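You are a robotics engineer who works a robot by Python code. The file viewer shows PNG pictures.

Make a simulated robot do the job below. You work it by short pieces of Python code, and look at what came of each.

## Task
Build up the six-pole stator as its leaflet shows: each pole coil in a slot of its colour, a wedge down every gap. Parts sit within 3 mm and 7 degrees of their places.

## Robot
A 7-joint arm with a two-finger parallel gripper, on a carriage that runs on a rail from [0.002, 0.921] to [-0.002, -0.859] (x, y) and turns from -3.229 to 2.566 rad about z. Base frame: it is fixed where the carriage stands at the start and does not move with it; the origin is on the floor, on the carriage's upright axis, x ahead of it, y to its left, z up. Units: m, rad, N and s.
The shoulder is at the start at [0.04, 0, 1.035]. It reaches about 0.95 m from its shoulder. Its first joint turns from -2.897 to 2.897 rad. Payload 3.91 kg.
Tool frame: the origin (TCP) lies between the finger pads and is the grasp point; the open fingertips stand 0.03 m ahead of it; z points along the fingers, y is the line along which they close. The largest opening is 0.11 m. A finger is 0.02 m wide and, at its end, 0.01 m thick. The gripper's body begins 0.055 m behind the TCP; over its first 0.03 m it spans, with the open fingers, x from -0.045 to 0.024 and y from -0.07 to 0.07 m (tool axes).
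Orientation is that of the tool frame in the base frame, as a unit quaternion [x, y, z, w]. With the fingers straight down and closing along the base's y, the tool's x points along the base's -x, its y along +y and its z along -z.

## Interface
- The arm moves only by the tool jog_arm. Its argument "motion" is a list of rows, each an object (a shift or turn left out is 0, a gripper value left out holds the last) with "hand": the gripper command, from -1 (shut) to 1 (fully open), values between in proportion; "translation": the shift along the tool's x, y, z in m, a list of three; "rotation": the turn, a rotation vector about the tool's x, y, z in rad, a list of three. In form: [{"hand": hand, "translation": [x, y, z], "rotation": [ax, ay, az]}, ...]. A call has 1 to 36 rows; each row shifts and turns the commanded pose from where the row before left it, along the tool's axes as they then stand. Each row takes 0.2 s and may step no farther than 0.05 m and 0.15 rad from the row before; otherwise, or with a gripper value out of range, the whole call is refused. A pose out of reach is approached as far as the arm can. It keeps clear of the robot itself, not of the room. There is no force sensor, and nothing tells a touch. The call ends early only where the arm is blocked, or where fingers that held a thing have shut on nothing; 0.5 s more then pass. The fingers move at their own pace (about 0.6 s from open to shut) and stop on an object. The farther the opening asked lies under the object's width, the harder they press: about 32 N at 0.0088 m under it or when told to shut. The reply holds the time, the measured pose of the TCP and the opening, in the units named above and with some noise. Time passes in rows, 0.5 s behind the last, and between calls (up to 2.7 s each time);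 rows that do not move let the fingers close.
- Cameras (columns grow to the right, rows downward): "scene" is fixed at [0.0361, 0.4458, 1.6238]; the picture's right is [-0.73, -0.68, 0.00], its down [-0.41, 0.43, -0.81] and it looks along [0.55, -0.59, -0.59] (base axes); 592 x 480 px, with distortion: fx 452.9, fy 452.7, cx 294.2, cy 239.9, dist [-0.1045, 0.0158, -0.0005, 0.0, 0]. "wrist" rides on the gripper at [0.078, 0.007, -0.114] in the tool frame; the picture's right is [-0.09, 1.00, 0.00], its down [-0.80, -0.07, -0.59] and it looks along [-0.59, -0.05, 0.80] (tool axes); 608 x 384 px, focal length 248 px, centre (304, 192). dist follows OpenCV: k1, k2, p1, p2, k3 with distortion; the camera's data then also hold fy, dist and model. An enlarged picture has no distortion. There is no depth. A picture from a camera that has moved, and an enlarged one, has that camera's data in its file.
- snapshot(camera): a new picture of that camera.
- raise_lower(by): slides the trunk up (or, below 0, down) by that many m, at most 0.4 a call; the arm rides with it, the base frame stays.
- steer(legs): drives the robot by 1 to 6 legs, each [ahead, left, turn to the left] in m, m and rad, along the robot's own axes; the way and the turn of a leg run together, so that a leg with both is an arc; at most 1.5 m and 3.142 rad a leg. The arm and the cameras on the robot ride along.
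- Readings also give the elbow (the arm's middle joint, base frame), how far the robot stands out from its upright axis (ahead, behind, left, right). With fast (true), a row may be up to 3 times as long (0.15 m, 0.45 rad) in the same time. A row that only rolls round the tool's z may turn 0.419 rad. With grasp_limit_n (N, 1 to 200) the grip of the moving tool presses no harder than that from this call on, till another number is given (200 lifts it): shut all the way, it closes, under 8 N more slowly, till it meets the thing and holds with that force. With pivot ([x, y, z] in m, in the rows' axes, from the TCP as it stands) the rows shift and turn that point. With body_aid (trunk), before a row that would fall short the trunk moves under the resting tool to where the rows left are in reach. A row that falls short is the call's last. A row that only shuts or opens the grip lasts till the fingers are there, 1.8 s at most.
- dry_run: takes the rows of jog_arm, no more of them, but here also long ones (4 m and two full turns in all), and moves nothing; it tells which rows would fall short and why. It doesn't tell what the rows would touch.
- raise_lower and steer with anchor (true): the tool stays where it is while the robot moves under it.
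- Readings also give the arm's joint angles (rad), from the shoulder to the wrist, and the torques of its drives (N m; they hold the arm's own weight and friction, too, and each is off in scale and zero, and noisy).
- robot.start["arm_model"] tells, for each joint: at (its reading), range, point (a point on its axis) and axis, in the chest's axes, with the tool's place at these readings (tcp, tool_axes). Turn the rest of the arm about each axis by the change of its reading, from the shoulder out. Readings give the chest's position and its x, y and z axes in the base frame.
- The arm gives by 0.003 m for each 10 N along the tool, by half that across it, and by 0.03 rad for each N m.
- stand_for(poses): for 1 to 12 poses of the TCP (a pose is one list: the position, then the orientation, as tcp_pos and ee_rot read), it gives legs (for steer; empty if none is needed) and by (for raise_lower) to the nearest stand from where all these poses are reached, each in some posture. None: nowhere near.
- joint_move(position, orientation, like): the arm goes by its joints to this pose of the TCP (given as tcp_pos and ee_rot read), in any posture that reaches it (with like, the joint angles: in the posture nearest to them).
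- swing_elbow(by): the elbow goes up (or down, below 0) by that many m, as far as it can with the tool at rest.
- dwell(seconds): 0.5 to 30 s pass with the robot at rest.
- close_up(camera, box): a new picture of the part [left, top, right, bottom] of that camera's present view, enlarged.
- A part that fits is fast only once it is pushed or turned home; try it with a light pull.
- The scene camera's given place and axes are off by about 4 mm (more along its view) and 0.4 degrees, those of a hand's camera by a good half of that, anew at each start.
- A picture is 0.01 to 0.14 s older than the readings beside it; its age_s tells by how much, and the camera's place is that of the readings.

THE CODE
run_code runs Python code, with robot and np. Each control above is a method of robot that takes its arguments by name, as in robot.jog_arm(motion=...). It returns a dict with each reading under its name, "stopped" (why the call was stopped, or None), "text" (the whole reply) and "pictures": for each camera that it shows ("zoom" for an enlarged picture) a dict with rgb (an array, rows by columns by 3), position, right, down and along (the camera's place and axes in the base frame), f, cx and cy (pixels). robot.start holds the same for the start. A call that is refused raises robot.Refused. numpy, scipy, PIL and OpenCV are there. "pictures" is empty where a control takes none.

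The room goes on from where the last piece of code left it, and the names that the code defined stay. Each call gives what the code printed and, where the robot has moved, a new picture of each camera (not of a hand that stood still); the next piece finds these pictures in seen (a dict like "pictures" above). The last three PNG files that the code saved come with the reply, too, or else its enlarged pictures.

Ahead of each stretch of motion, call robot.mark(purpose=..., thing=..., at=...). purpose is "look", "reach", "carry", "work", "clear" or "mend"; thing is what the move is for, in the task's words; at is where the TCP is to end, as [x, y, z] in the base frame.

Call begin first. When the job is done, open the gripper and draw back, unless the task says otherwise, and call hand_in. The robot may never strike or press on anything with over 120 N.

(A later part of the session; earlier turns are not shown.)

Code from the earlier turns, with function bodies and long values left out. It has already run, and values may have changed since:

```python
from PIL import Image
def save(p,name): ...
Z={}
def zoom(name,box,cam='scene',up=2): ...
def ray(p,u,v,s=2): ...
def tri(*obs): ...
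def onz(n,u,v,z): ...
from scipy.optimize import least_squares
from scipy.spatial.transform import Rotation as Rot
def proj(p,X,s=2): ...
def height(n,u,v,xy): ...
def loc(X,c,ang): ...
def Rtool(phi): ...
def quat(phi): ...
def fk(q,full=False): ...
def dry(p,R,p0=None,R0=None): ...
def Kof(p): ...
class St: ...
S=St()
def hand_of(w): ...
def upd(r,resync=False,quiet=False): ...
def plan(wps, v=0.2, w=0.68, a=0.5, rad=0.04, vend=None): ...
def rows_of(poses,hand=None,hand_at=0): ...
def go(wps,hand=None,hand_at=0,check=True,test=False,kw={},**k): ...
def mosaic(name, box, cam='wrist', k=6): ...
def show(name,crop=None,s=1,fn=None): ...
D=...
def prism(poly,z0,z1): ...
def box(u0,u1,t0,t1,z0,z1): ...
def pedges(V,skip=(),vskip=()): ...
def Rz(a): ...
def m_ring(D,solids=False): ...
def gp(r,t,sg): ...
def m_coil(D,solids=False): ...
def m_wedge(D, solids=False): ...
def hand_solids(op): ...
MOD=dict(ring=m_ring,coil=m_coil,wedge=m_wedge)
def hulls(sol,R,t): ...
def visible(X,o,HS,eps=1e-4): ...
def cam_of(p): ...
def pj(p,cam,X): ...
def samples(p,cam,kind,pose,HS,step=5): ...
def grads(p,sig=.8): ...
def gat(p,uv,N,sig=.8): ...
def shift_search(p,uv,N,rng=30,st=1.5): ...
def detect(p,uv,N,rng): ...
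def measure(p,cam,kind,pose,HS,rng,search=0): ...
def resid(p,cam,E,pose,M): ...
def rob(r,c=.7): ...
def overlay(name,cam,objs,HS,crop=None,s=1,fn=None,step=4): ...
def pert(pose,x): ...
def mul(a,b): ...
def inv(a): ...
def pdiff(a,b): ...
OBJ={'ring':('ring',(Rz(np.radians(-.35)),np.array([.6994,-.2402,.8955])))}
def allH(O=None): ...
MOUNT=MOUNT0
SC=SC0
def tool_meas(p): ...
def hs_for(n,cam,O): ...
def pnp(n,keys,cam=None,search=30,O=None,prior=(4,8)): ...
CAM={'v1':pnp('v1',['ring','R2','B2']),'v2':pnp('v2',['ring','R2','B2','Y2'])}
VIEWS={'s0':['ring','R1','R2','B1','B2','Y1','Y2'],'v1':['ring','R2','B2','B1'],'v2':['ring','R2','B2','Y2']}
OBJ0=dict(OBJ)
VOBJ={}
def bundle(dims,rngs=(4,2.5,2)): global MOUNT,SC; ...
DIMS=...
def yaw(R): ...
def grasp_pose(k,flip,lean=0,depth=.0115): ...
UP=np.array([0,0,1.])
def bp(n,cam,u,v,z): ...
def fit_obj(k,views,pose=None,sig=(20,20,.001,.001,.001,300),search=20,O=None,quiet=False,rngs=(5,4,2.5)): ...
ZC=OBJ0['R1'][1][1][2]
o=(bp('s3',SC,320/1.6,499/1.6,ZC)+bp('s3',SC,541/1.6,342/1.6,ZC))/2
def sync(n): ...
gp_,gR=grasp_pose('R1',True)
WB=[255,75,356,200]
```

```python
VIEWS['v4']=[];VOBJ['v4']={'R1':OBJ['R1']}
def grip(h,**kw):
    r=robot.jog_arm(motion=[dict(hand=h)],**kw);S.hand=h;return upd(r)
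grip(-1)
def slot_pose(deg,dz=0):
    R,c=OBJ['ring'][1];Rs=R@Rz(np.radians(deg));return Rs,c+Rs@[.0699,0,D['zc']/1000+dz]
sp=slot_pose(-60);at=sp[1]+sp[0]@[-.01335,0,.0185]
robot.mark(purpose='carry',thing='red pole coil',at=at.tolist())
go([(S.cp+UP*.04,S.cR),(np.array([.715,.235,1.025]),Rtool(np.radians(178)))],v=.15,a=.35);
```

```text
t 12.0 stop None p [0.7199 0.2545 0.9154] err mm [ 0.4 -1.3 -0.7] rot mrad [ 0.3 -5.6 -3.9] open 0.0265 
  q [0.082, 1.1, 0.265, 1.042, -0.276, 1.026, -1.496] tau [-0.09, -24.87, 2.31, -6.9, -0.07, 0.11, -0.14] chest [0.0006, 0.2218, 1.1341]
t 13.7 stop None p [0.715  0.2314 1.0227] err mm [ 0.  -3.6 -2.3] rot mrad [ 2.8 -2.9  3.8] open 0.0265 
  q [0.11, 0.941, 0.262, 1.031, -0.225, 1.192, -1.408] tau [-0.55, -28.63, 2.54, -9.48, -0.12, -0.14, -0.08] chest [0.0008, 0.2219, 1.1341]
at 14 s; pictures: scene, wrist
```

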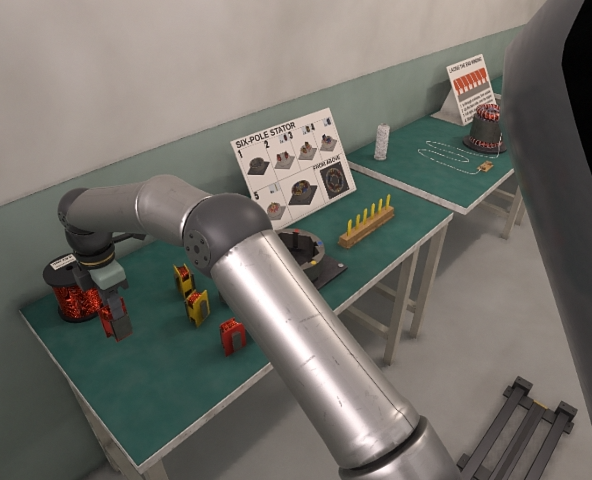

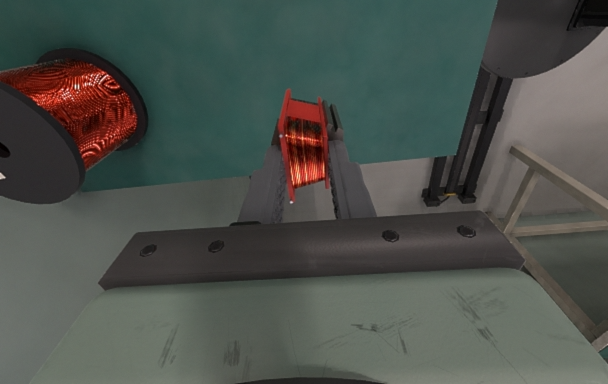

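```python
HELD=mul(inv(mul(CAM['v4'],inv(MOUNT))),OBJ['R1'][1])   # coil in tool
print(HELD)
r=robot.steer(legs=[[0,-0.36,0]]);S.cp=S.cp+[0,-.36,0];upd(r)
HN=(np.diag([0,0,-1.])+np.array([[0,-1,0],[-1,0,0],[0,0,0]]),np.array([0,-.01335,.0178]))
T=mul(slot_pose(-60,.074),inv(HN));print(T[1])
go([(T[1]+[0,.02,.022],T[0]),(T[1],T[0])],v=.16,a=.35,rad=.02);
```

```text
(array([[-0.0031, -1.    , -0.0003],
       [-1.    ,  0.0031, -0.0051],
       [ 0.0051,  0.0003, -1.    ]]), array([ 0.0003, -0.0139,  0.0178]))
t 16.2 stop None p [ 0.714  -0.1212  1.0242] err mm [-1.   3.8 -0.8] rot mrad [ 1.4 -1.4  6.6] open 0.0265 
  q [0.11, 0.941, 0.262, 1.031, -0.225, 1.19, -1.41] tau [-0.28, -28.38, 2.62, -9.8, -0.03, -0.07, -0.17] chest [-0.0006, -0.1343, 1.1339]
[ 0.7296 -0.2986  0.9994]
t 19.5 stop None p [ 0.731  -0.2935  0.9983] err mm [ 1.4  5.1 -1.1] rot mrad [-1.8 -8.8 10.6] open 0.0265 
  q [0.253, 1.084, 0.061, 0.799, -0.058, 1.253, -0.74] tau [-0.6, -30.85, 0.89, -9.8, -0.09, -0.09, -0.11] chest [0.0001, -0.1341, 1.1331]
at 20 s; pictures: scene, wrist
```

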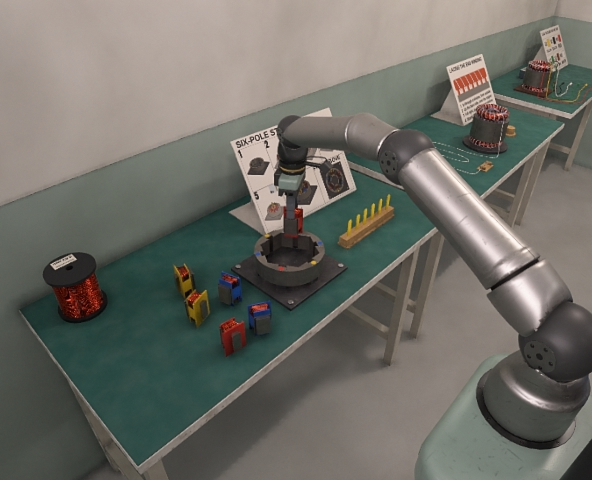

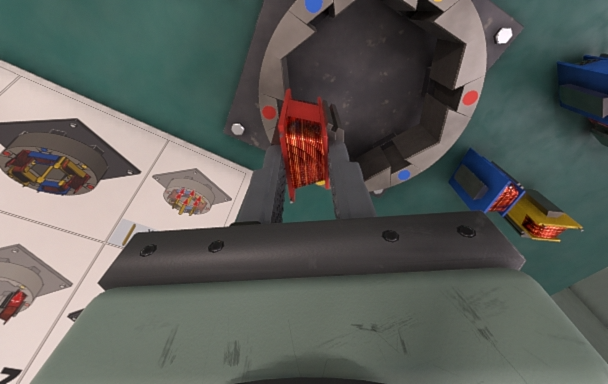

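```python
SB=[246,195,338,292]
mosaic('v5',[250,0,540,212]);mosaic('s5',SB,cam='scene')
OBJ['R1']=('coil',mul(tool_meas(Z['v5']),HELD))
CAM['v5']=pnp('v5',['ring','B1'],prior=(3,5))
T=mul(CAM['v5'],inv(MOUNT));print('tool vs cmd',pdiff(T,(S.cR,S.cp)))
P1=fit_obj('R1',[('v5',CAM['v5'])],mul(T,HELD),sig=(2,2,2,20,20,20));print('wrist only',pdiff(P1,slot_pose(-60,.074)))
P2=fit_obj('R1',[('v5',CAM['v5']),('s5',SC)],P1,sig=(2,2,2,20,20,20));print('both',pdiff(P2,slot_pose(-60,.074)))
OBJ['R1']=('coil',P2)
overlay('v5',CAM['v5'],OBJ.values(),hs_for('v5',CAM['v5'],OBJ),s=.7);overlay('s5',SC,OBJ.values(),hs_for('s5',SC,OBJ),crop=(130,40,450,400),s=3);
```

```text
v5 pnp [ 2.9 -0.9 -0.6 -0.4  2.4  5.2] {'ring': (1053, 0.38), 'B1': (408, 0.29)}
tool vs cmd [ 3.914   5.4742 -1.0436 -1.5048 -5.4803 15.9639]
R1 fit [-0.2  0.4 -0.  -2.3 -0.4  2.2] [ 0.7402 -0.3048  0.9806] -58.65 [('v5', 495, 0.7)]
wrist only [ 3.9956  5.381  -0.9984  0.4285 -2.91   21.2574]
R1 fit [-0.1 -0.   0.3  0.6 -0.4  0.6] [ 0.7402 -0.3049  0.9808] -58.61 [('v5', 499, 0.69), ('s5', 330, 0.43)]
both [ 3.9076  5.3329 -0.7468  0.9778 -3.3503 21.8548]
at 20 s; pictures: v5.png, s5.png
```

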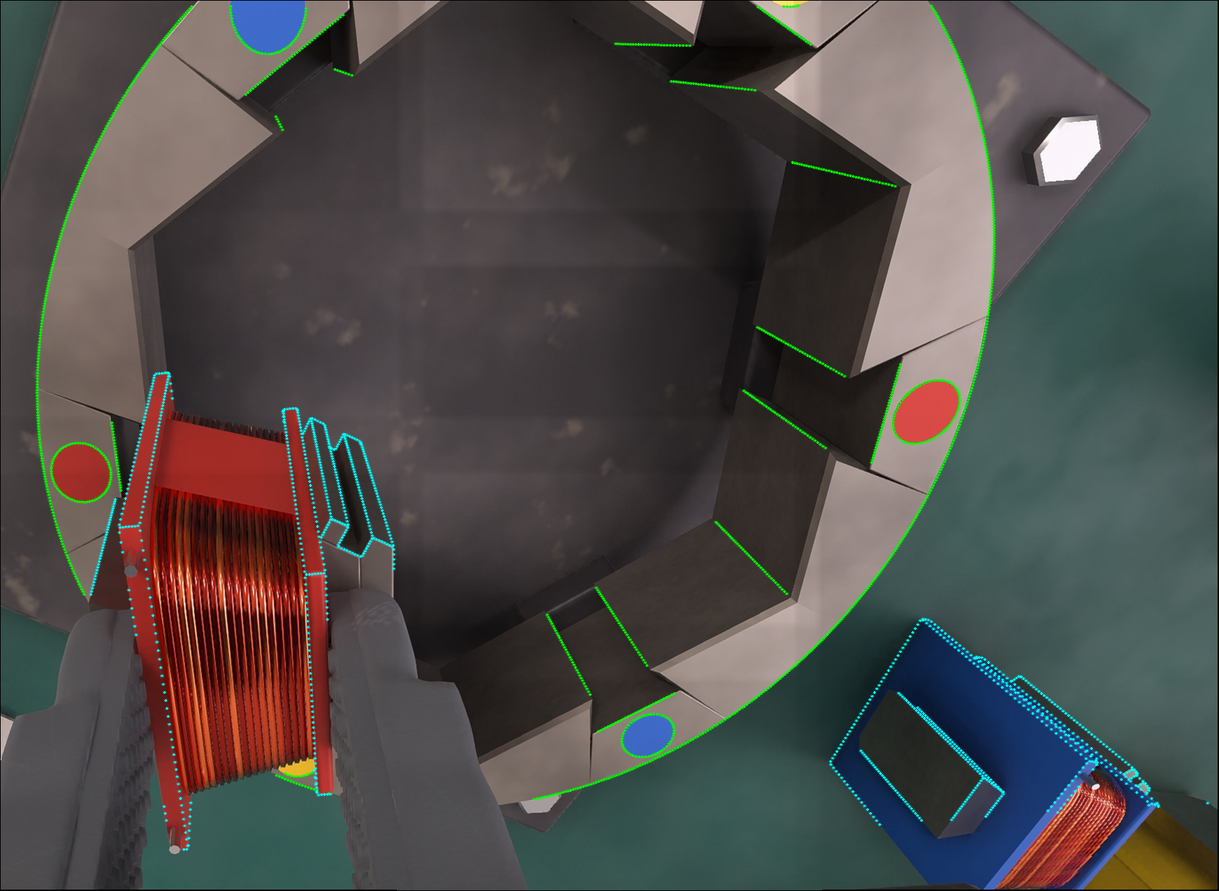

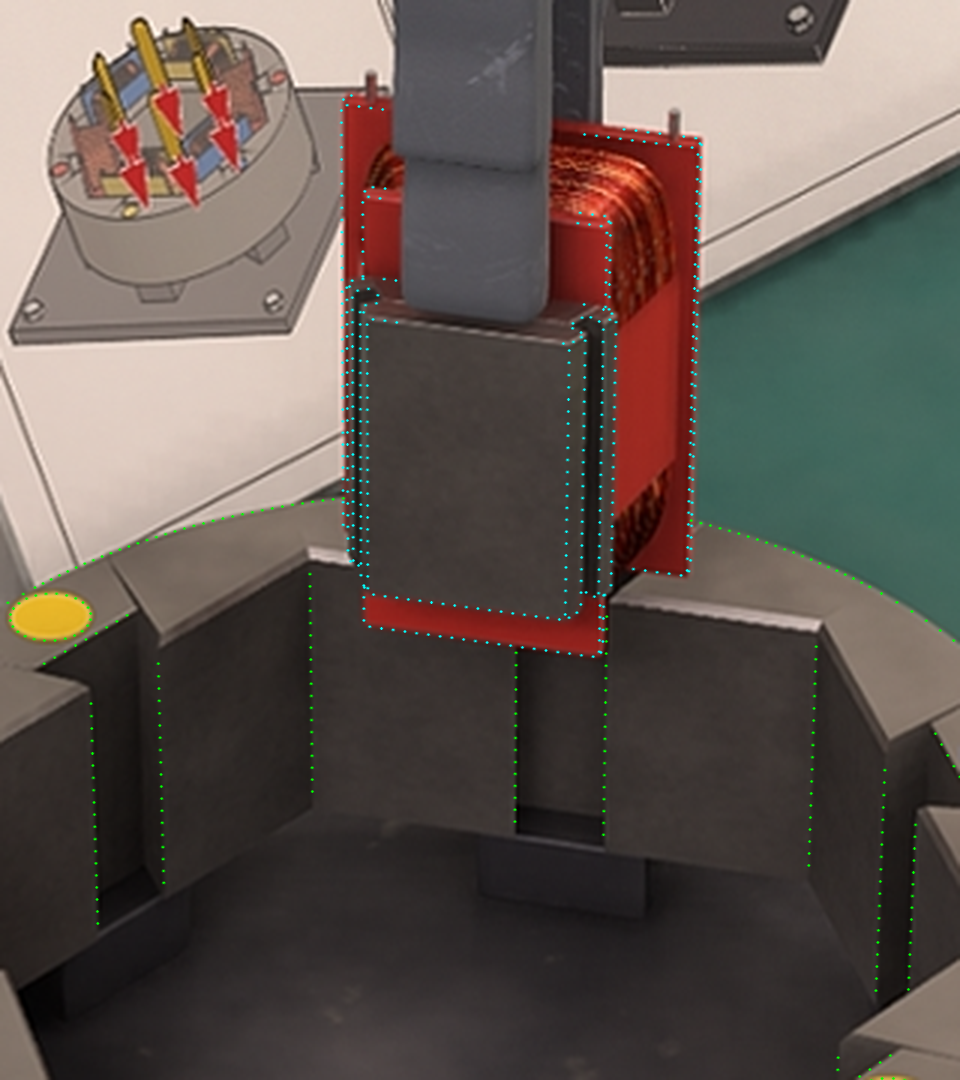

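```python
VIEWS['v5']=['ring','B1','Y1'];VOBJ['v5']={'R1':OBJ['R1']}
bundle(DIMS,(3,2.5,2))
for k in OBJ0:
    if k!='R1':OBJ[k]=OBJ0[k]
OBJ['R1']=VOBJ['v5']['R1'];P1=OBJ['R1'][1]
print('wrist only',pdiff(P1,slot_pose(-60,.074)))
P2=fit_obj('R1',[('v5',CAM['v5']),('s5',SC)],P1,sig=(2,2,2,20,20,20));print('both',pdiff(P2,slot_pose(-60,.074)))
P3=fit_obj('R1',[('s5',SC)],P1,sig=(2,2,2,.1,.1,.1));print('scene',pdiff(P3,slot_pose(-60,.074)))
print(pdiff(mul(inv(mul(CAM['v5'],inv(MOUNT))),P1),HN))
```

```text
('s0', 'ring') 513 0.14; ('s0', 'R1') 447 0.28; ('s0', 'R2') 358 0.19; ('s0', 'B1') 329 0.26; ('s0', 'B2') 447 0.23; ('s0', 'Y1') 344 0.16; ('s0', 'Y2') 401 0.13; ('v1', 'ring') 385 0.1; ('v1', 'R2') 428 0.18; ('v1', 'B2') 301 0.36; ('v1', 'B1') 59 0.21; ('v2', 'ring') 857 0.15; ('v2', 'R2') 333 0.25; ('v2', 'B2') 382 0.22; ('v2', 'Y2') 213 0.14; ('v3', 'R1') 518 0.22; ('v4', 'R1') 623 0.26; ('v5', 'ring') 1036 0.24; ('v5', 'B1') 403 0.15; ('v5', 'R1') 484 0.28; 
 v1 [-0.   1.  -0.2  0.5 -0.6 -3.2]
 v2 [-0.7 -0.9  0.3  0.   0.2 -0.6]
 v3 [-0. -0. -0. -0.  0.  0.]
 v4 [ 0.  0.  0. -0.  0. -0.]
 v5 [ 0.8 -0.1 -0.2 -0.7  1.1  2.7]
 tips [-0.2 -1.1  1.6  0.2  0.9 -0.5 -2.1 -0.5 -0.9 -0.6 -0.2  3.2  0.7 -1.4] [-1.1 -0.3  0.4  0.1]
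scene [-3.  -0.1  3.2 -6.7  3.9  2.4] mount [-0.6 -1.6  0.3  2.4  3.7  0.7]
{'Ro': 94.04, 'A': 69.97, 'Ub': 78.44, 'Wm': 7.24, 'Rd': 86.22, 'rd': 6.27, 'zd': 0.28, 'H': 77.83, 'Wf': 27.08, 'tf': 2.86, 'Us': 26.65, 'Ws': 18.27, 'zc': 14.05, 'Ud': 8.4, 'Wn': 6.92, 'Wd': 10.56, 'Uf': 37.43, 'g': 3.19, 'r2': 39.48, 'r3': 43.17, 'r4': 46.28, 'gd': 6.49, 'pd': 1.0, 'pz': 30.03}
ring [ 0.6998 -0.2494  0.8945] 0.04
R1 [0.7783 0.2334 0.8985] 2.98
R2 [0.5866 0.0421 0.8985] 173.09
B2 [ 0.6033 -0.0482  0.8985] -29.9
B1 [ 0.7261 -0.0683  0.8985] -74.44
Y1 [0.8353 0.0166 0.8985] 74.16
Y2 [0.7159 0.0343 0.8985] -160.82
wrist only [ 3.6693  5.4783 -0.9266  0.9906 -5.0137 19.6334]
R1 fit [-0.  -0.   0.  -0.   0.  -0.2] [ 0.7384 -0.3045  0.9817] -58.85 [('v5', 493, 0.3), ('s5', 342, 0.35)]
both [ 3.6469  5.4617 -0.8786  0.9552 -5.0131 19.3862]
R1 fit [-0.  -0.1  0.1  0.  -0.  -0. ] [ 0.7384 -0.3046  0.9817] -58.84 [('s5', 343, 0.33)]
scene [ 3.6568  5.3769 -0.8657  0.9907 -5.0142 19.633 ]
[ 0.4591 -0.0388 -0.4379 -3.2919  0.0928 -4.3928]
at 20 s; pictures: none, as the robot has not moved
```

```python
def slot_pose(deg,dz=0):
    R,c=OBJ['ring'][1];Rs=R@Rz(np.radians(deg));return Rs,c+Rs@[.0697,0,D['zc']/1000+dz]
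S.n=5
def rep_coil(P,deg):
    sp=slot_pose(deg);L=mul(inv(sp),P);b=L[0]@[.004,0,-.064]+L[1]-[.004,0,-.064]
    print(' slot frame: top',(L[1]*1000).round(2),'dovetail foot',(b*1000).round(2),'rot',(Rot.from_matrix(L[0]).as_rotvec()*1000).round(1))
def look_held(k,deg,wbox,keys=('ring',),scene=True):
    global HELD
    S.n+=1;v,s='v%d'%S.n,'s%d'%S.n
    mosaic(v,wbox);OBJ[k]=('coil',mul(tool_meas(Z[v]),HELD));CAM[v]=pnp(v,list(keys),prior=(3,5))
    T=mul(CAM[v],inv(MOUNT));print(' tool vs cmd',pdiff(T,(S.cR,S.cp)).round(1))
    P=fit_obj(k,[(v,CAM[v])],mul(T,HELD),sig=(2,2,2,20,20,20));rep_coil(P,deg)
    if scene:
        mosaic(s,SB,cam='scene');P3=fit_obj(k,[(s,SC)],P,sig=(2,2,2,.1,.1,.1),search=6)
    OBJ[k]=('coil',P);HELD=mul(inv(T),P);S.v=v;S.s=s;return P
HELD=mul(inv(mul(CAM['v5'],inv(MOUNT))),P2);sync('v5')
T=mul(slot_pose(-60,.053),inv(HELD))
go([(T[1]+UP*.016,T[0]),(T[1],T[0])],v=.03,a=.08,rad=.003)
look_held('R1',-60,[250,0,500,212]);
```

```text
t 20.9 stop None p [ 0.7271 -0.2977  0.9777] err mm [-1.3  0.2 -1.2] rot mrad [ 1.2  7.5 -2.5] open 0.0265 
  q [0.258, 1.105, 0.056, 0.815, -0.056, 1.229, -0.726] tau [-0.25, -30.93, 0.63, -9.58, -0.13, -0.07, -0.11] chest [0.0001, -0.1341, 1.1331]
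v6 pnp [ 0.6 -0.1  1.  -0.2 -0.6  0.5] {'ring': (1152, 0.3)}
 tool vs cmd [-0.   0.6  0.8  0.2  6.8 -1.9]
R1 fit [ 0.   0.  -0.1  0.  -0.1  0.3] [ 0.7345 -0.3092  0.9623] -60.05 [('v6', 493, 0.28)]
 slot frame: top [-0.56  0.19 53.73] dovetail foot [-0.79 -0.19 53.71] rot [-5.7  3.6 -1.6]
R1 fit [ 0.  -0.2 -0.2 -0.  -0.  -0. ] [ 0.7346 -0.3094  0.9621] -60.05 [('s6', 334, 0.38)]
at 21 s; pictures: scene, wrist, 133_zoom.png, 134_zoom.png, 135_zoom.png
```

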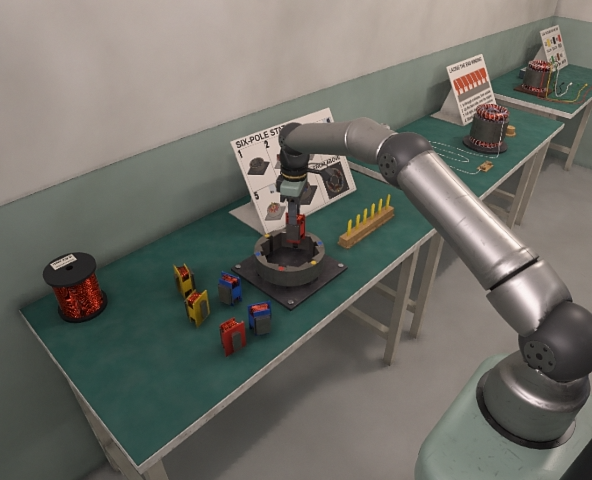

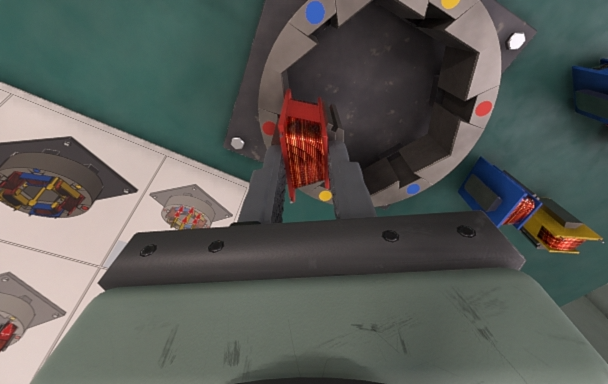

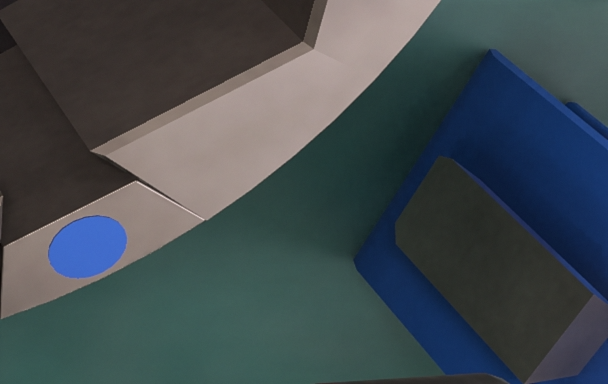

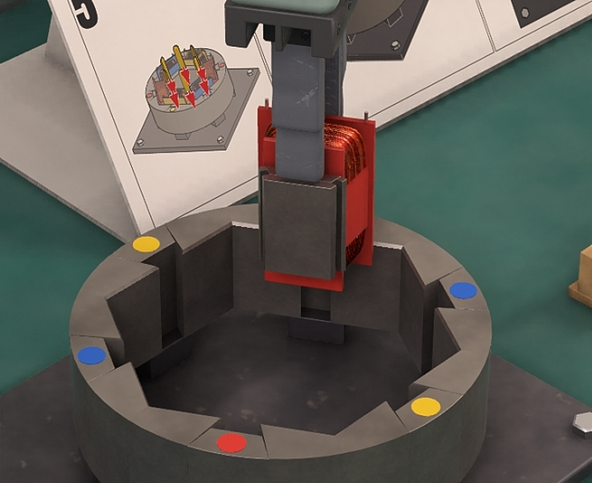

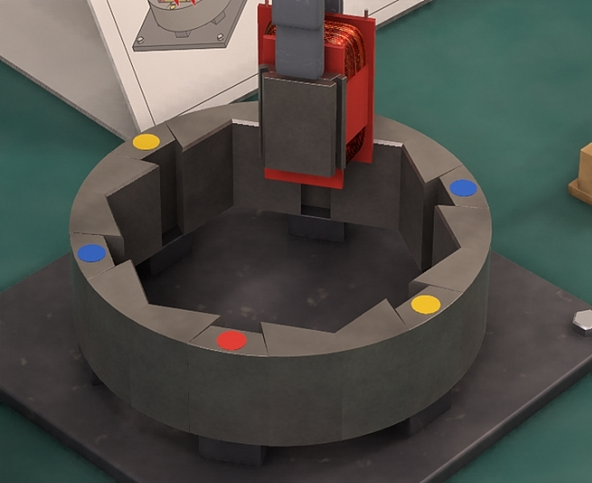

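```python
def wrench(r,ref):
    p,R,P,A=fk(r['joint angles'],True);tip=p+R[:,2]*.03;J=np.cross(A,tip-P);dt=np.array(r['joint torques'])-ref['joint torques'];w=1/np.array([.4,.5,.2,.2,.06,.06,.06])
    return (np.linalg.lstsq(J*w[:,None],-dt*w,rcond=None)[0]).round(1)
ref=S.r;sync('v6')
Tz=lambda deg,dz:mul(slot_pose(deg,dz),inv(HELD))[::-1]
r=go([Tz(-60,.0515),Tz(-60,.042)],v=.02,a=.06,rad=.001);F=wrench(r,ref);print('F on tool',F)
if abs(F[2])<6:
    r=go([Tz(-60,.001)],v=.04,a=.08);print('F on tool',wrench(r,ref))
look_held('R1',-60,[240,0,520,212]);show(S.s,s=1.2)
```

```text
t 22.1 stop None p [ 0.7284 -0.2991  0.9668] err mm [ 0.  -1.2 -1.1] rot mrad [ 7.2  0.7 -2.2] open 0.0265 
  q [0.264, 1.115, 0.059, 0.824, -0.052, 1.203, -0.73] tau [-0.17, -30.42, 0.91, -9.61, -0.05, -0.05, -0.14] chest [0.0002, -0.1342, 1.1331]
F on tool [-0.  -0.4  0.2]
t 24.0 stop None p [ 0.7276 -0.3004  0.9264] err mm [-0.8 -2.5 -0.5] rot mrad [ 6.3 -3.6 -2.2] open 0.0265 
  q [0.265, 1.166, 0.058, 0.84, -0.054, 1.134, -0.731] tau [0.54, -29.74, 0.36, -9.07, -0.28, 0.53, -0.03] chest [0.0002, -0.1341, 1.1331]
F on tool [ 2.5  0.1 -0.2]
v7 pnp [ 0.4  1.   1.1 -1.   1.3  2.5] {'ring': (762, 0.25)}
 tool vs cmd [-0.2 -0.6  0.1  5.  -1.7 -0.1]
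R1 fit [ 0.  -0.   0.   0.1  0.4 -0.1] [ 0.7344 -0.3103  0.9096] -59.97 [('v7', 463, 0.31)]
 slot frame: top [ 0.38 -0.47  1.04] dovetail foot [ 0.14 -0.24  1.02] rot [ 3.7  3.7 -0.2]
R1 fit [-0.  -0.1 -0.1  0.  -0.  -0. ] [ 0.7344 -0.3105  0.9095] -59.97 [('s7', 331, 0.39)]
at 24 s; pictures: scene, wrist, s7.png
```

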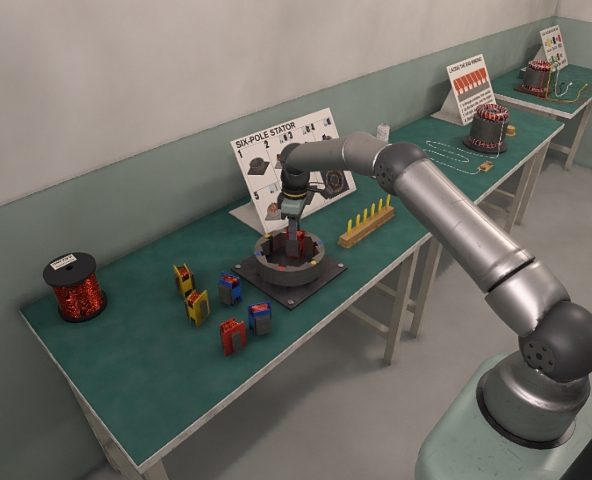

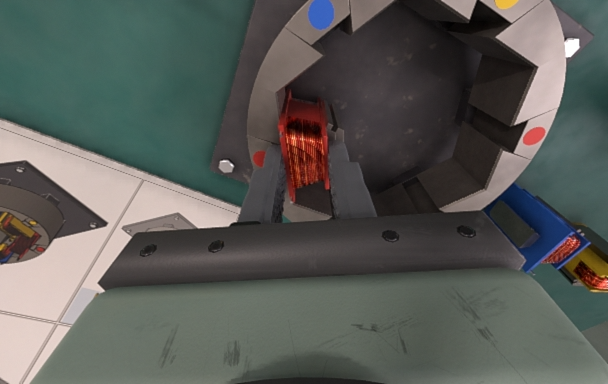

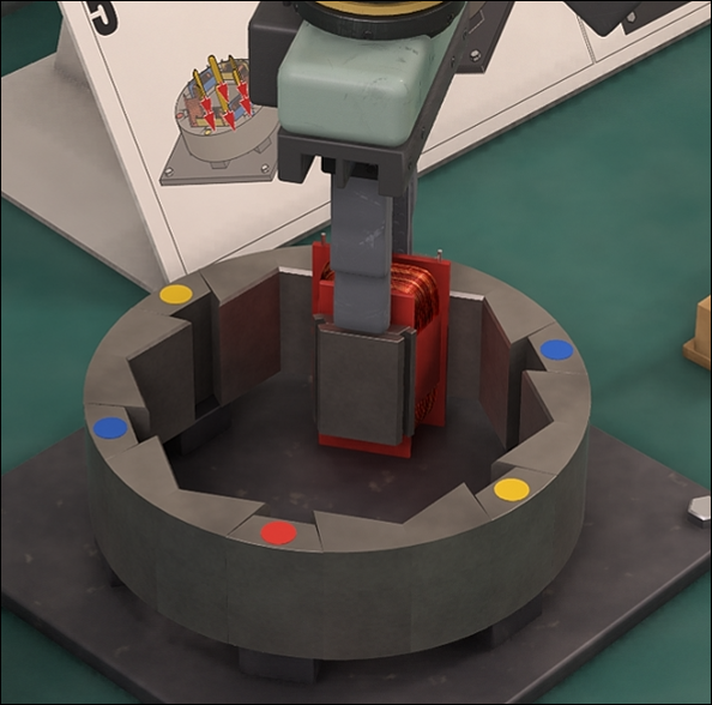

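```python
robot.mark(purpose='work',thing='red pole coil',at=Tz(-60,-.004)[0].tolist())
r=go([Tz(-60,-.004)],v=.02,a=.08);print('F on tool',wrench(r,ref))
look_held('R1',-60,[240,0,570,212]);show(S.s,s=.3)
```

```text
t 24.9 stop None p [ 0.7275 -0.2989  0.9255] err mm [-0.9 -1.   3.6] rot mrad [ 2.  -2.4 -2.2] open 0.0265 
  q [0.262, 1.168, 0.056, 0.841, -0.056, 1.131, -0.728] tau [0.26, -23.72, -0.3, -5.77, -0.38, 0.42, -0.05] chest [-0.0001, -0.134, 1.1332]
F on tool [2.2 0.7 9.3]
v8 pnp [ 0.5 -0.1  0.5 -0.7  0.5  0.5] {'ring': (1079, 0.3)}
 tool vs cmd [-0.3  0.   4.1  1.2 -1.8 -0.9]
R1 fit [-0. -0.  0. -0.  0. -0.] [ 0.7344 -0.3097  0.9087] -60.02 [('v8', 467, 0.3)]
 slot frame: top [-0.16 -0.23  0.1 ] dovetail foot [-0.18 -0.1   0.1 ] rot [ 2.1  0.2 -1. ]
R1 fit [ 0.1 -0.2 -0.1 -0.  -0.  -0. ] [ 0.7344 -0.3099  0.9085] -60.02 [('s8', 336, 0.4)]
at 25 s; pictures: scene, wrist, s8.png
```

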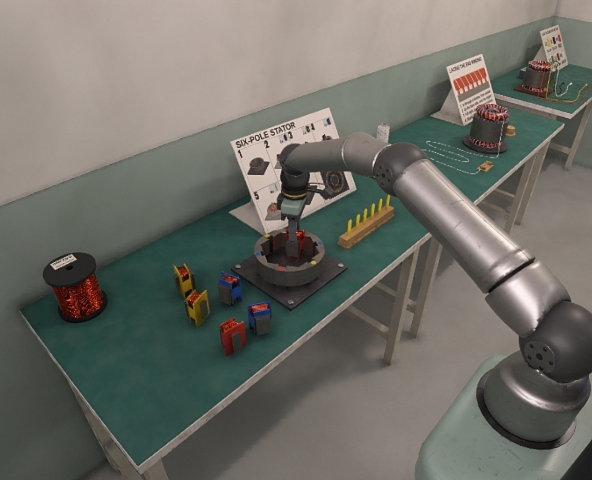

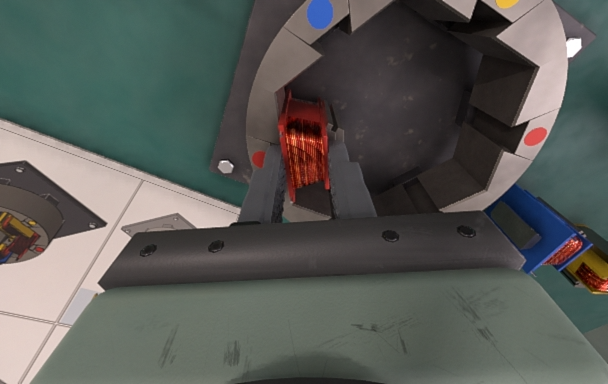

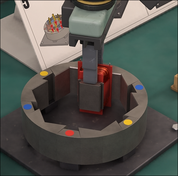

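```python
VIEWS['v8']=['ring'];VOBJ['v8']={'R1':OBJ['R1']}
robot.mark(purpose='work',thing='red pole coil',at=Tz(-60,.002)[0].tolist())
r=go([Tz(-60,.002)],v=.02,a=.08);print('F on tool',wrench(r,ref))
look_held('R1',-60,[240,0,570,212]);show(S.s,s=.1)
```

```text
t 26.3 stop None p [ 0.7272 -0.2994  0.927 ] err mm [-1.2 -1.5 -0.9] rot mrad [ 5.8 -1.3  0.2] open 0.0265 
  q [0.264, 1.162, 0.058, 0.843, -0.054, 1.133, -0.731] tau [0.66, -30.87, 0.76, -9.26, -0.2, 0.33, -0.11] chest [0.0002, -0.1341, 1.1331]
F on tool [ 1.7 -0.1 -0.7]
v9 pnp [ 0.7  0.4  0.  -1.5  0.1  0.3] {'ring': (1083, 0.29)}
 tool vs cmd [-0.3 -0.5 -0.5  3.6 -1.4 -0.6]
R1 fit [ 0.  -0.  -0.  -0.   0.1 -0. ] [ 0.7344 -0.3102  0.91  ] -60.0 [('v9', 466, 0.32)]
 slot frame: top [ 0.27 -0.42  1.41] dovetail foot [ 0.12 -0.23  1.4 ] rot [ 3.   2.4 -0.6]
R1 fit [-0.1  0.  -0.3 -0.  -0.  -0. ] [ 0.7344 -0.3102  0.9097] -60.0 [('s9', 335, 0.38)]
at 26 s; pictures: scene, wrist, s9.png
```

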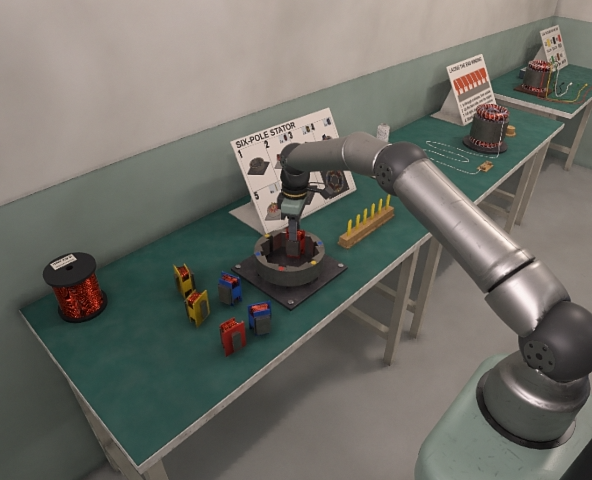

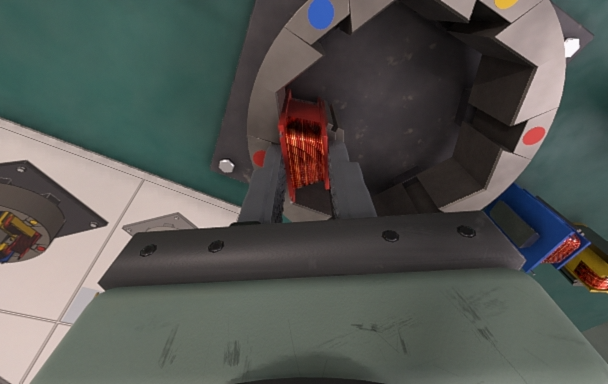

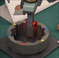

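```python
robot.mark(purpose='work',thing='red pole coil',at=Tz(-60,0)[0].tolist())
r=go([Tz(-60,-.011)],v=.02,a=.08);print('F on tool',wrench(r,ref))
H0=HELD;look_held('R1',-60,[240,0,570,212],scene=False);print(pdiff(HELD,H0));HELD=H0
r=go([Tz(-60,.002)],v=.02,a=.08);print('F on tool',wrench(r,ref))
look_held('R1',-60,[240,0,570,212]);show(S.s,s=.1)
```

```text
t 27.6 stop None p [ 0.7267 -0.2986  0.9243] err mm [-1.7 -0.7  9.4] rot mrad [ 0.9  1.6 -4.2] open 0.0265 
  q [0.26, 1.175, 0.056, 0.827, -0.058, 1.138, -0.726] tau [0.51, -16.67, 0.39, -4.11, -0.16, -0.79, -0.19] chest [-0.0012, -0.1343, 1.1335]
F on tool [-3.1  1.  20. ]
v10 pnp [ 0.9  0.1  0.5 -0.1 -1.9  2.8] {'ring': (1083, 0.3)}
 tool vs cmd [-0.1 -0.1 11.   0.  -0.8 -1.3]
R1 fit [-0.   0.   0.  -0.3  0.3 -0.2] [ 0.7345 -0.3099  0.9086] -60.05 [('v10', 471, 0.31)]
 slot frame: top [-0.   -0.18  0.04] dovetail foot [ 0.02 -0.17  0.05] rot [ 0.3 -0.4 -1.5]
[ 0.0096  0.0064 -0.0254  0.0608  0.4107  0.1857]
t 29.1 stop None p [ 0.7269 -0.2992  0.9267] err mm [-1.5 -1.3 -1.2] rot mrad [ 4.8  2.7 -4.2] open 0.0265 
  q [0.264, 1.166, 0.058, 0.838, -0.056, 1.14, -0.73] tau [-0.19, -30.73, 0.6, -9.52, -0.13, 0.04, -0.12] chest [-0.0009, -0.1351, 1.132]
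F on tool [ 0.4 -0.1 -0.1]
v11 pnp [-0.3  0.6 -0.3 -0.5 -2.   2.5] {'ring': (1081, 0.29)}
 tool vs cmd [-0.2 -0.5 -0.4  3.8  0.1 -1.1]
R1 fit [-0.  -0.   0.  -0.3  0.4 -0.2] [ 0.7345 -0.3102  0.9102] -60.04 [('v11', 468, 0.31)]
 slot frame: top [ 0.26 -0.36  1.59] dovetail foot [ 0.04 -0.28  1.57] rot [ 1.3  3.3 -1.3]
R1 fit [ 0.  -0.2 -0.1 -0.  -0.  -0. ] [ 0.7345 -0.3103  0.9101] -60.04 [('s11', 320, 0.35)]
at 29 s; pictures: scene, wrist, s11.png
```

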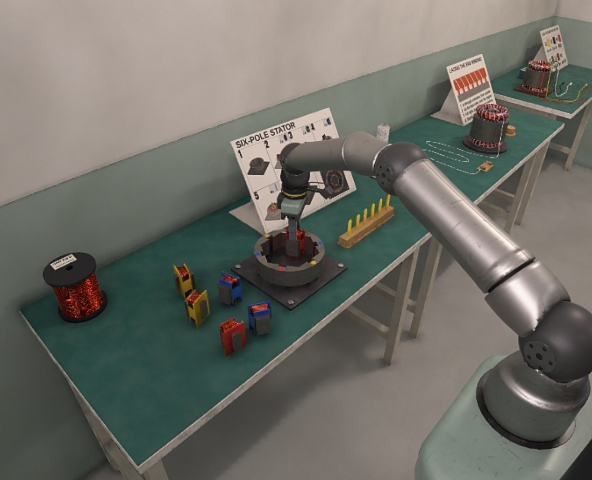

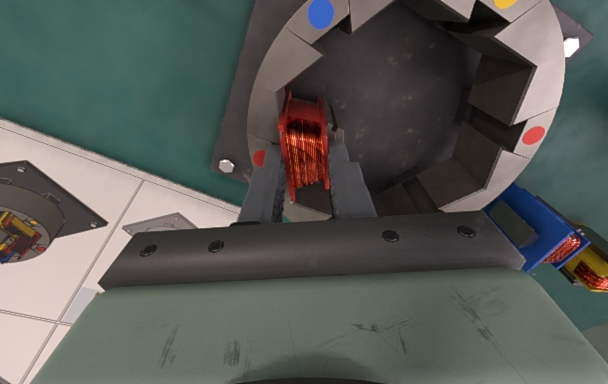

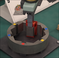

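```python
def sbox(X):
    Y=(X-SC[1])@SC[0];xy=Y[:2]/Y[2];r2=xy@xy;u=xy*(1-.1045*r2+.0158*r2*r2)*452.9+[294.2,239.9];return [u[0]-49,u[1]-39.9,u[0]+49,u[1]+39.9]
def recheck(k):
    S.n+=1;s='s%d'%S.n;mosaic(s,sbox(OBJ[k][1][1]-UP*.03),cam='scene');OBJ[k]=('coil',fit_obj(k,[(s,SC)]));S.s=s
def look_free(k,wbox=(255,45,356,175),extra=()):
    S.n+=1;v='v%d'%S.n;mosaic(v,list(wbox));CAM[v]=pnp(v,[k]+list(extra),prior=(2,2.5));S.v=v;print(' tool vs cmd',pdiff(mul(CAM[v],inv(MOUNT)),(S.cR,S.cp)).round(1))
robot.mark(purpose='work',thing='red pole coil',at=Tz(-60,0)[0].tolist())
r=go([Tz(-60,-.002)],v=.02,a=.08)
recheck('R2');gp_,gR=grasp_pose('R2',False)
robot.mark(purpose='clear',thing='red pole coil',at=(S.cp+UP*.04).tolist())
grip(hand_of(.042));OBJ['R1']=('coil',slot_pose(-60))
robot.mark(purpose='reach',thing='red pole coil',at=gp_.tolist())
go([(S.cp+UP*.055,S.cR),(gp_+UP*.062,gR),(gp_+UP*.03,gR)],hand=hand_of(.046),hand_at=4,rad=.028)
recheck('R2');look_free('R2');show(S.s,s=.1)
```

```text
t 29.9 stop None p [ 0.7285 -0.2993  0.925 ] err mm [ 0.1 -1.4  1.1] rot mrad [ 5.   1.1 -4.4] open 0.0265 
  q [0.264, 1.169, 0.058, 0.834, -0.056, 1.136, -0.73] tau [1.16, -27.73, 0.16, -7.64, -0.31, -0.05, -0.18] chest [-0.0012, -0.1349, 1.1322]
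R2 fit [ 0.1 -0.1 -0.  -0.  -0.   1.8] [0.5867 0.042  0.8985] 173.19 [('s12', 377, 0.14)]
t 30.7 stop None p [ 0.7266 -0.2987  0.9247] err mm [-1.8 -0.8  0.8] rot mrad [ 5.   1.1 -4.4] open 0.0423 
  q [0.264, 1.171, 0.058, 0.834, -0.056, 1.133, -0.73] tau [-0.53, -25.57, 0.6, -6.97, -0.04, -0.03, -0.11] chest [-0.0014, -0.135, 1.1321]
t 34.4 stop None p [0.5989 0.0393 0.9472] err mm [-1.  -1.1  0.2] rot mrad [ 1.  -7.1 -5.6] open 0.0463 
  q [-0.12, 0.815, 0.264, 1.532, -0.26, 0.824, -0.962] tau [-0.41, -21.67, 1.98, -6.33, -0.12, -0.13, -0.1] chest [-0.0013, -0.135, 1.1321]
R2 fit [ 0.  -0.  -0.  -0.  -0.  -0.2] [0.5867 0.042  0.8985] 173.18 [('s13', 326, 0.13)]
v14 pnp [0.1 0.3 0.9 0.8 0.9 2.1] {'R2': (598, 0.38)}
 tool vs cmd [-0.9  0.   0.9  1.8 -5.4 -2.6]
at 34 s; pictures: scene, wrist, s13.png
```

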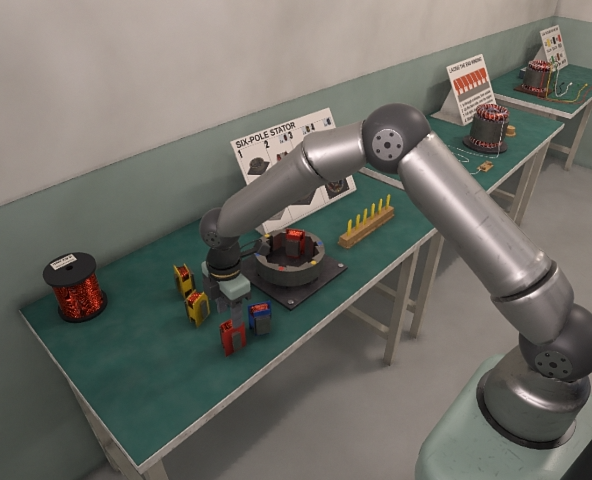

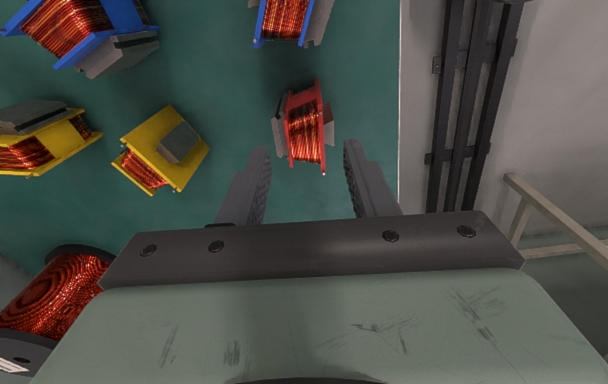

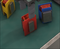

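```python
def syncp(n): S.cp=mul(CAM[n],inv(MOUNT))[1]
def pick(k):
    global HELD
    go([(gp_,gR)],v=.08,a=.2);look_free(k,(255,70,356,200))
    e=pdiff(mul(CAM[S.v],inv(MOUNT)),(gR,gp_));assert np.abs(e[:3]).max()<2.2,e
    r=grip(-1);assert .025<r['opening']<.028
    HELD=mul(inv(mul(CAM[S.v],inv(MOUNT))),OBJ[k][1]);Hn=mul(inv((gR,gp_)),OBJ[k][1]);HELD=(Hn[0],np.array([HELD[1][0],Hn[1][1],HELD[1][2]]))
def carry(k,deg,thing,dz=.072,zc=1.03):
    p,R=Tz(deg,dz);robot.mark(purpose='carry',thing=thing,at=Tz(deg,0)[0].tolist())
    return go([(np.r_[S.cp[:2],zc],S.cR),(np.r_[p[:2],zc],R),(p,R)],v=.17,a=.35,rad=.025)
syncp('v14');pick('R2');carry('R2',120,'red pole coil')
look_held('R2',120,[130,0,390,212]);show(S.s,s=1)
```

```text
t 35.7 stop None p [0.601  0.0395 0.9158] err mm [ 1.1 -0.9 -1.2] rot mrad [ 1.  -7.1 -5.6] open 0.0463 
  q [-0.126, 0.867, 0.251, 1.529, -0.274, 0.775, -0.955] tau [-0.55, -21.66, 2.35, -5.69, -0.09, -0.14, -0.1] chest [-0.0014, -0.135, 1.1321]
v15 pnp [-0.3  0.1  0.4  0.7  2.2  2.7] {'R2': (596, 0.39)}
 tool vs cmd [ 0.4 -1.1 -0.4  2.1 -4.8 -1.8]
t 36.2 stop None p [0.6008 0.0397 0.9156] err mm [ 0.9 -0.7 -1.4] rot mrad [ 1.  -7.1 -5.6] open 0.0262 
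  q [-0.126, 0.867, 0.251, 1.531, -0.274, 0.773, -0.955] tau [0.25, -22.45, 1.84, -6.11, -0.14, -0.17, -0.1] chest [-0.0014, -0.135, 1.1321]
t 39.5 stop None p [ 0.6704 -0.2024  0.9976] err mm [-0.3 -1.3 -1.1] rot mrad [ 1.9  0.5 -0.5] open 0.0262 
  q [0.15, 0.843, 0.065, 1.279, -0.054, 1.021, -0.599] tau [-0.48, -27.28, 0.71, -9.2, -0.09, -0.19, -0.01] chest [-0.0011, -0.135, 1.1321]
v16 pnp [ 0.8 -0.5 -0.3 -0.1  0.6  2.8] {'ring': (1126, 0.3)}
 tool vs cmd [ 1.6 -1.  -1.5  2.   1.8  3.3]
R2 fit [ 0.  -0.1 -0.   7.2  8.4 -0.3] [ 0.6664 -0.1901  0.9791] 120.21 [('v16', 477, 0.36)]
 slot frame: top [-1.68 -0.82 70.51] dovetail foot [-0.85 -0.54 70.56] rot [  4.2 -13.1   3. ]
R2 fit [ 0.1 -0.4  0.9 -0.  -0.   0. ] [ 0.6665 -0.1906  0.98  ] 120.21 [('s16', 197, 0.3)]
at 39 s; pictures: scene, wrist, s16.png
```

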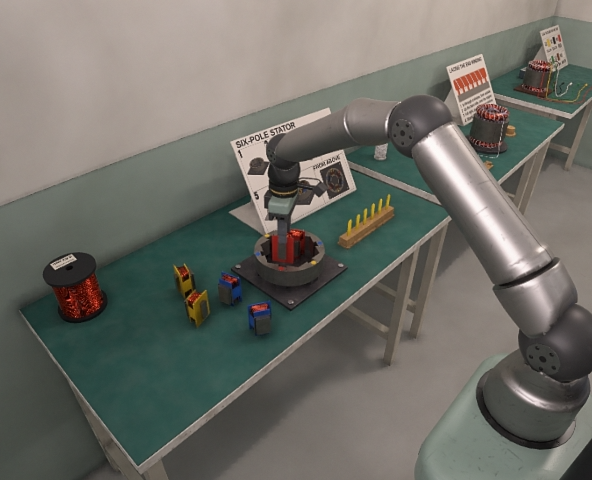

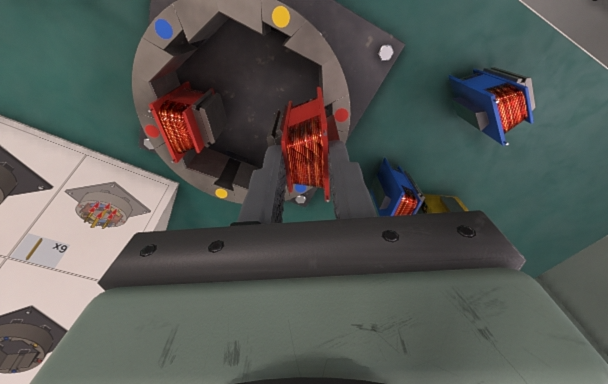

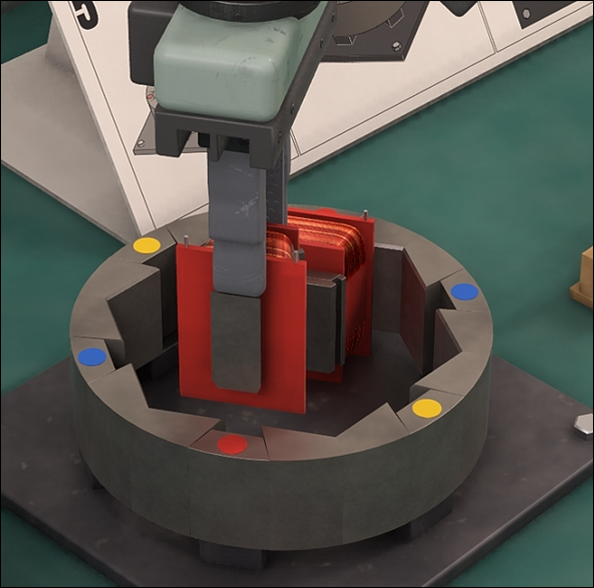

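```python
for s in('s5','s11','s16'): fit_obj('ring',[(s,SC)],sig=(2,2,2,.1,.1,.1),search=6)
overlay('s16',SC,OBJ.values(),hs_for('s16',SC,OBJ),crop=(130,180,400,480),s=3);
fit_obj('R1',[('v16',CAM['v16'])],sig=(2,2,2,20,20,20));
```

```text
ring fit [-0.4  0.3  0.4 -0.  -0.   0. ] [ 0.6994 -0.2491  0.895 ] 0.04 [('s5', 411, 0.13)]
ring fit [-0.4  0.3  0.4 -0.   0.   0. ] [ 0.6994 -0.2491  0.895 ] 0.04 [('s11', 410, 0.13)]
ring fit [-0.4  0.3  0.4 -0.   0.  -0. ] [ 0.6994 -0.2492  0.8949] 0.04 [('s16', 418, 0.13)]
R1 fit [-0.  -0.   0.2  0.5 -0.1 -3.1] [ 0.7346 -0.3098  0.9088] -60.14 [('v16', 605, 0.26)]
at 39 s; pictures: s16.png
```

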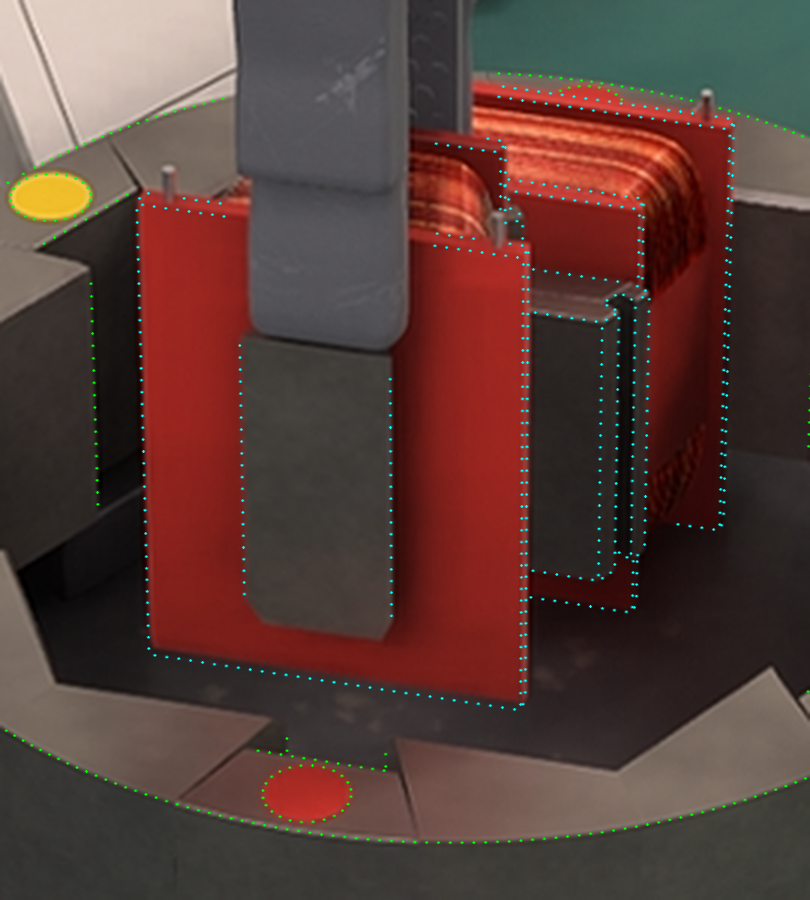

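```python
P=fit_obj('R2',[('v16',CAM['v16']),('s16',SC)],pert(OBJ['R2'][1],np.array([-.3,-.2,.8,0,0,0])),sig=(2,2,2,20,20,20),search=0,rngs=(5,4,3,2.5));rep_coil(P,120)
O=OBJ|{'R2':('coil',P)}
a=overlay('v16',CAM['v16'],[OBJ['R2'],OBJ['ring']],hs_for('v16',CAM['v16'],OBJ),crop=(820,490,1340,1240),s=1.3,fn='',step=6)
b=overlay('v16',CAM['v16'],[O['R2']],hs_for('v16',CAM['v16'],O),crop=(820,490,1240,1240),s=1.3,fn='',step=6)
Image.fromarray(np.hstack([a,b])).save('o.png')
```

```text
R2 fit [ 0.2  0.1 -0.5  0.3 -0.4  0.8] [ 0.6663 -0.1902  0.9794] 120.25 [('v16', 471, 0.42), ('s16', 193, 0.38)]
 slot frame: top [-1.67 -0.68 70.85] dovetail foot [-0.83 -0.43 70.91] rot [  3.7 -13.1   3.8]
at 39 s; pictures: o.png
```

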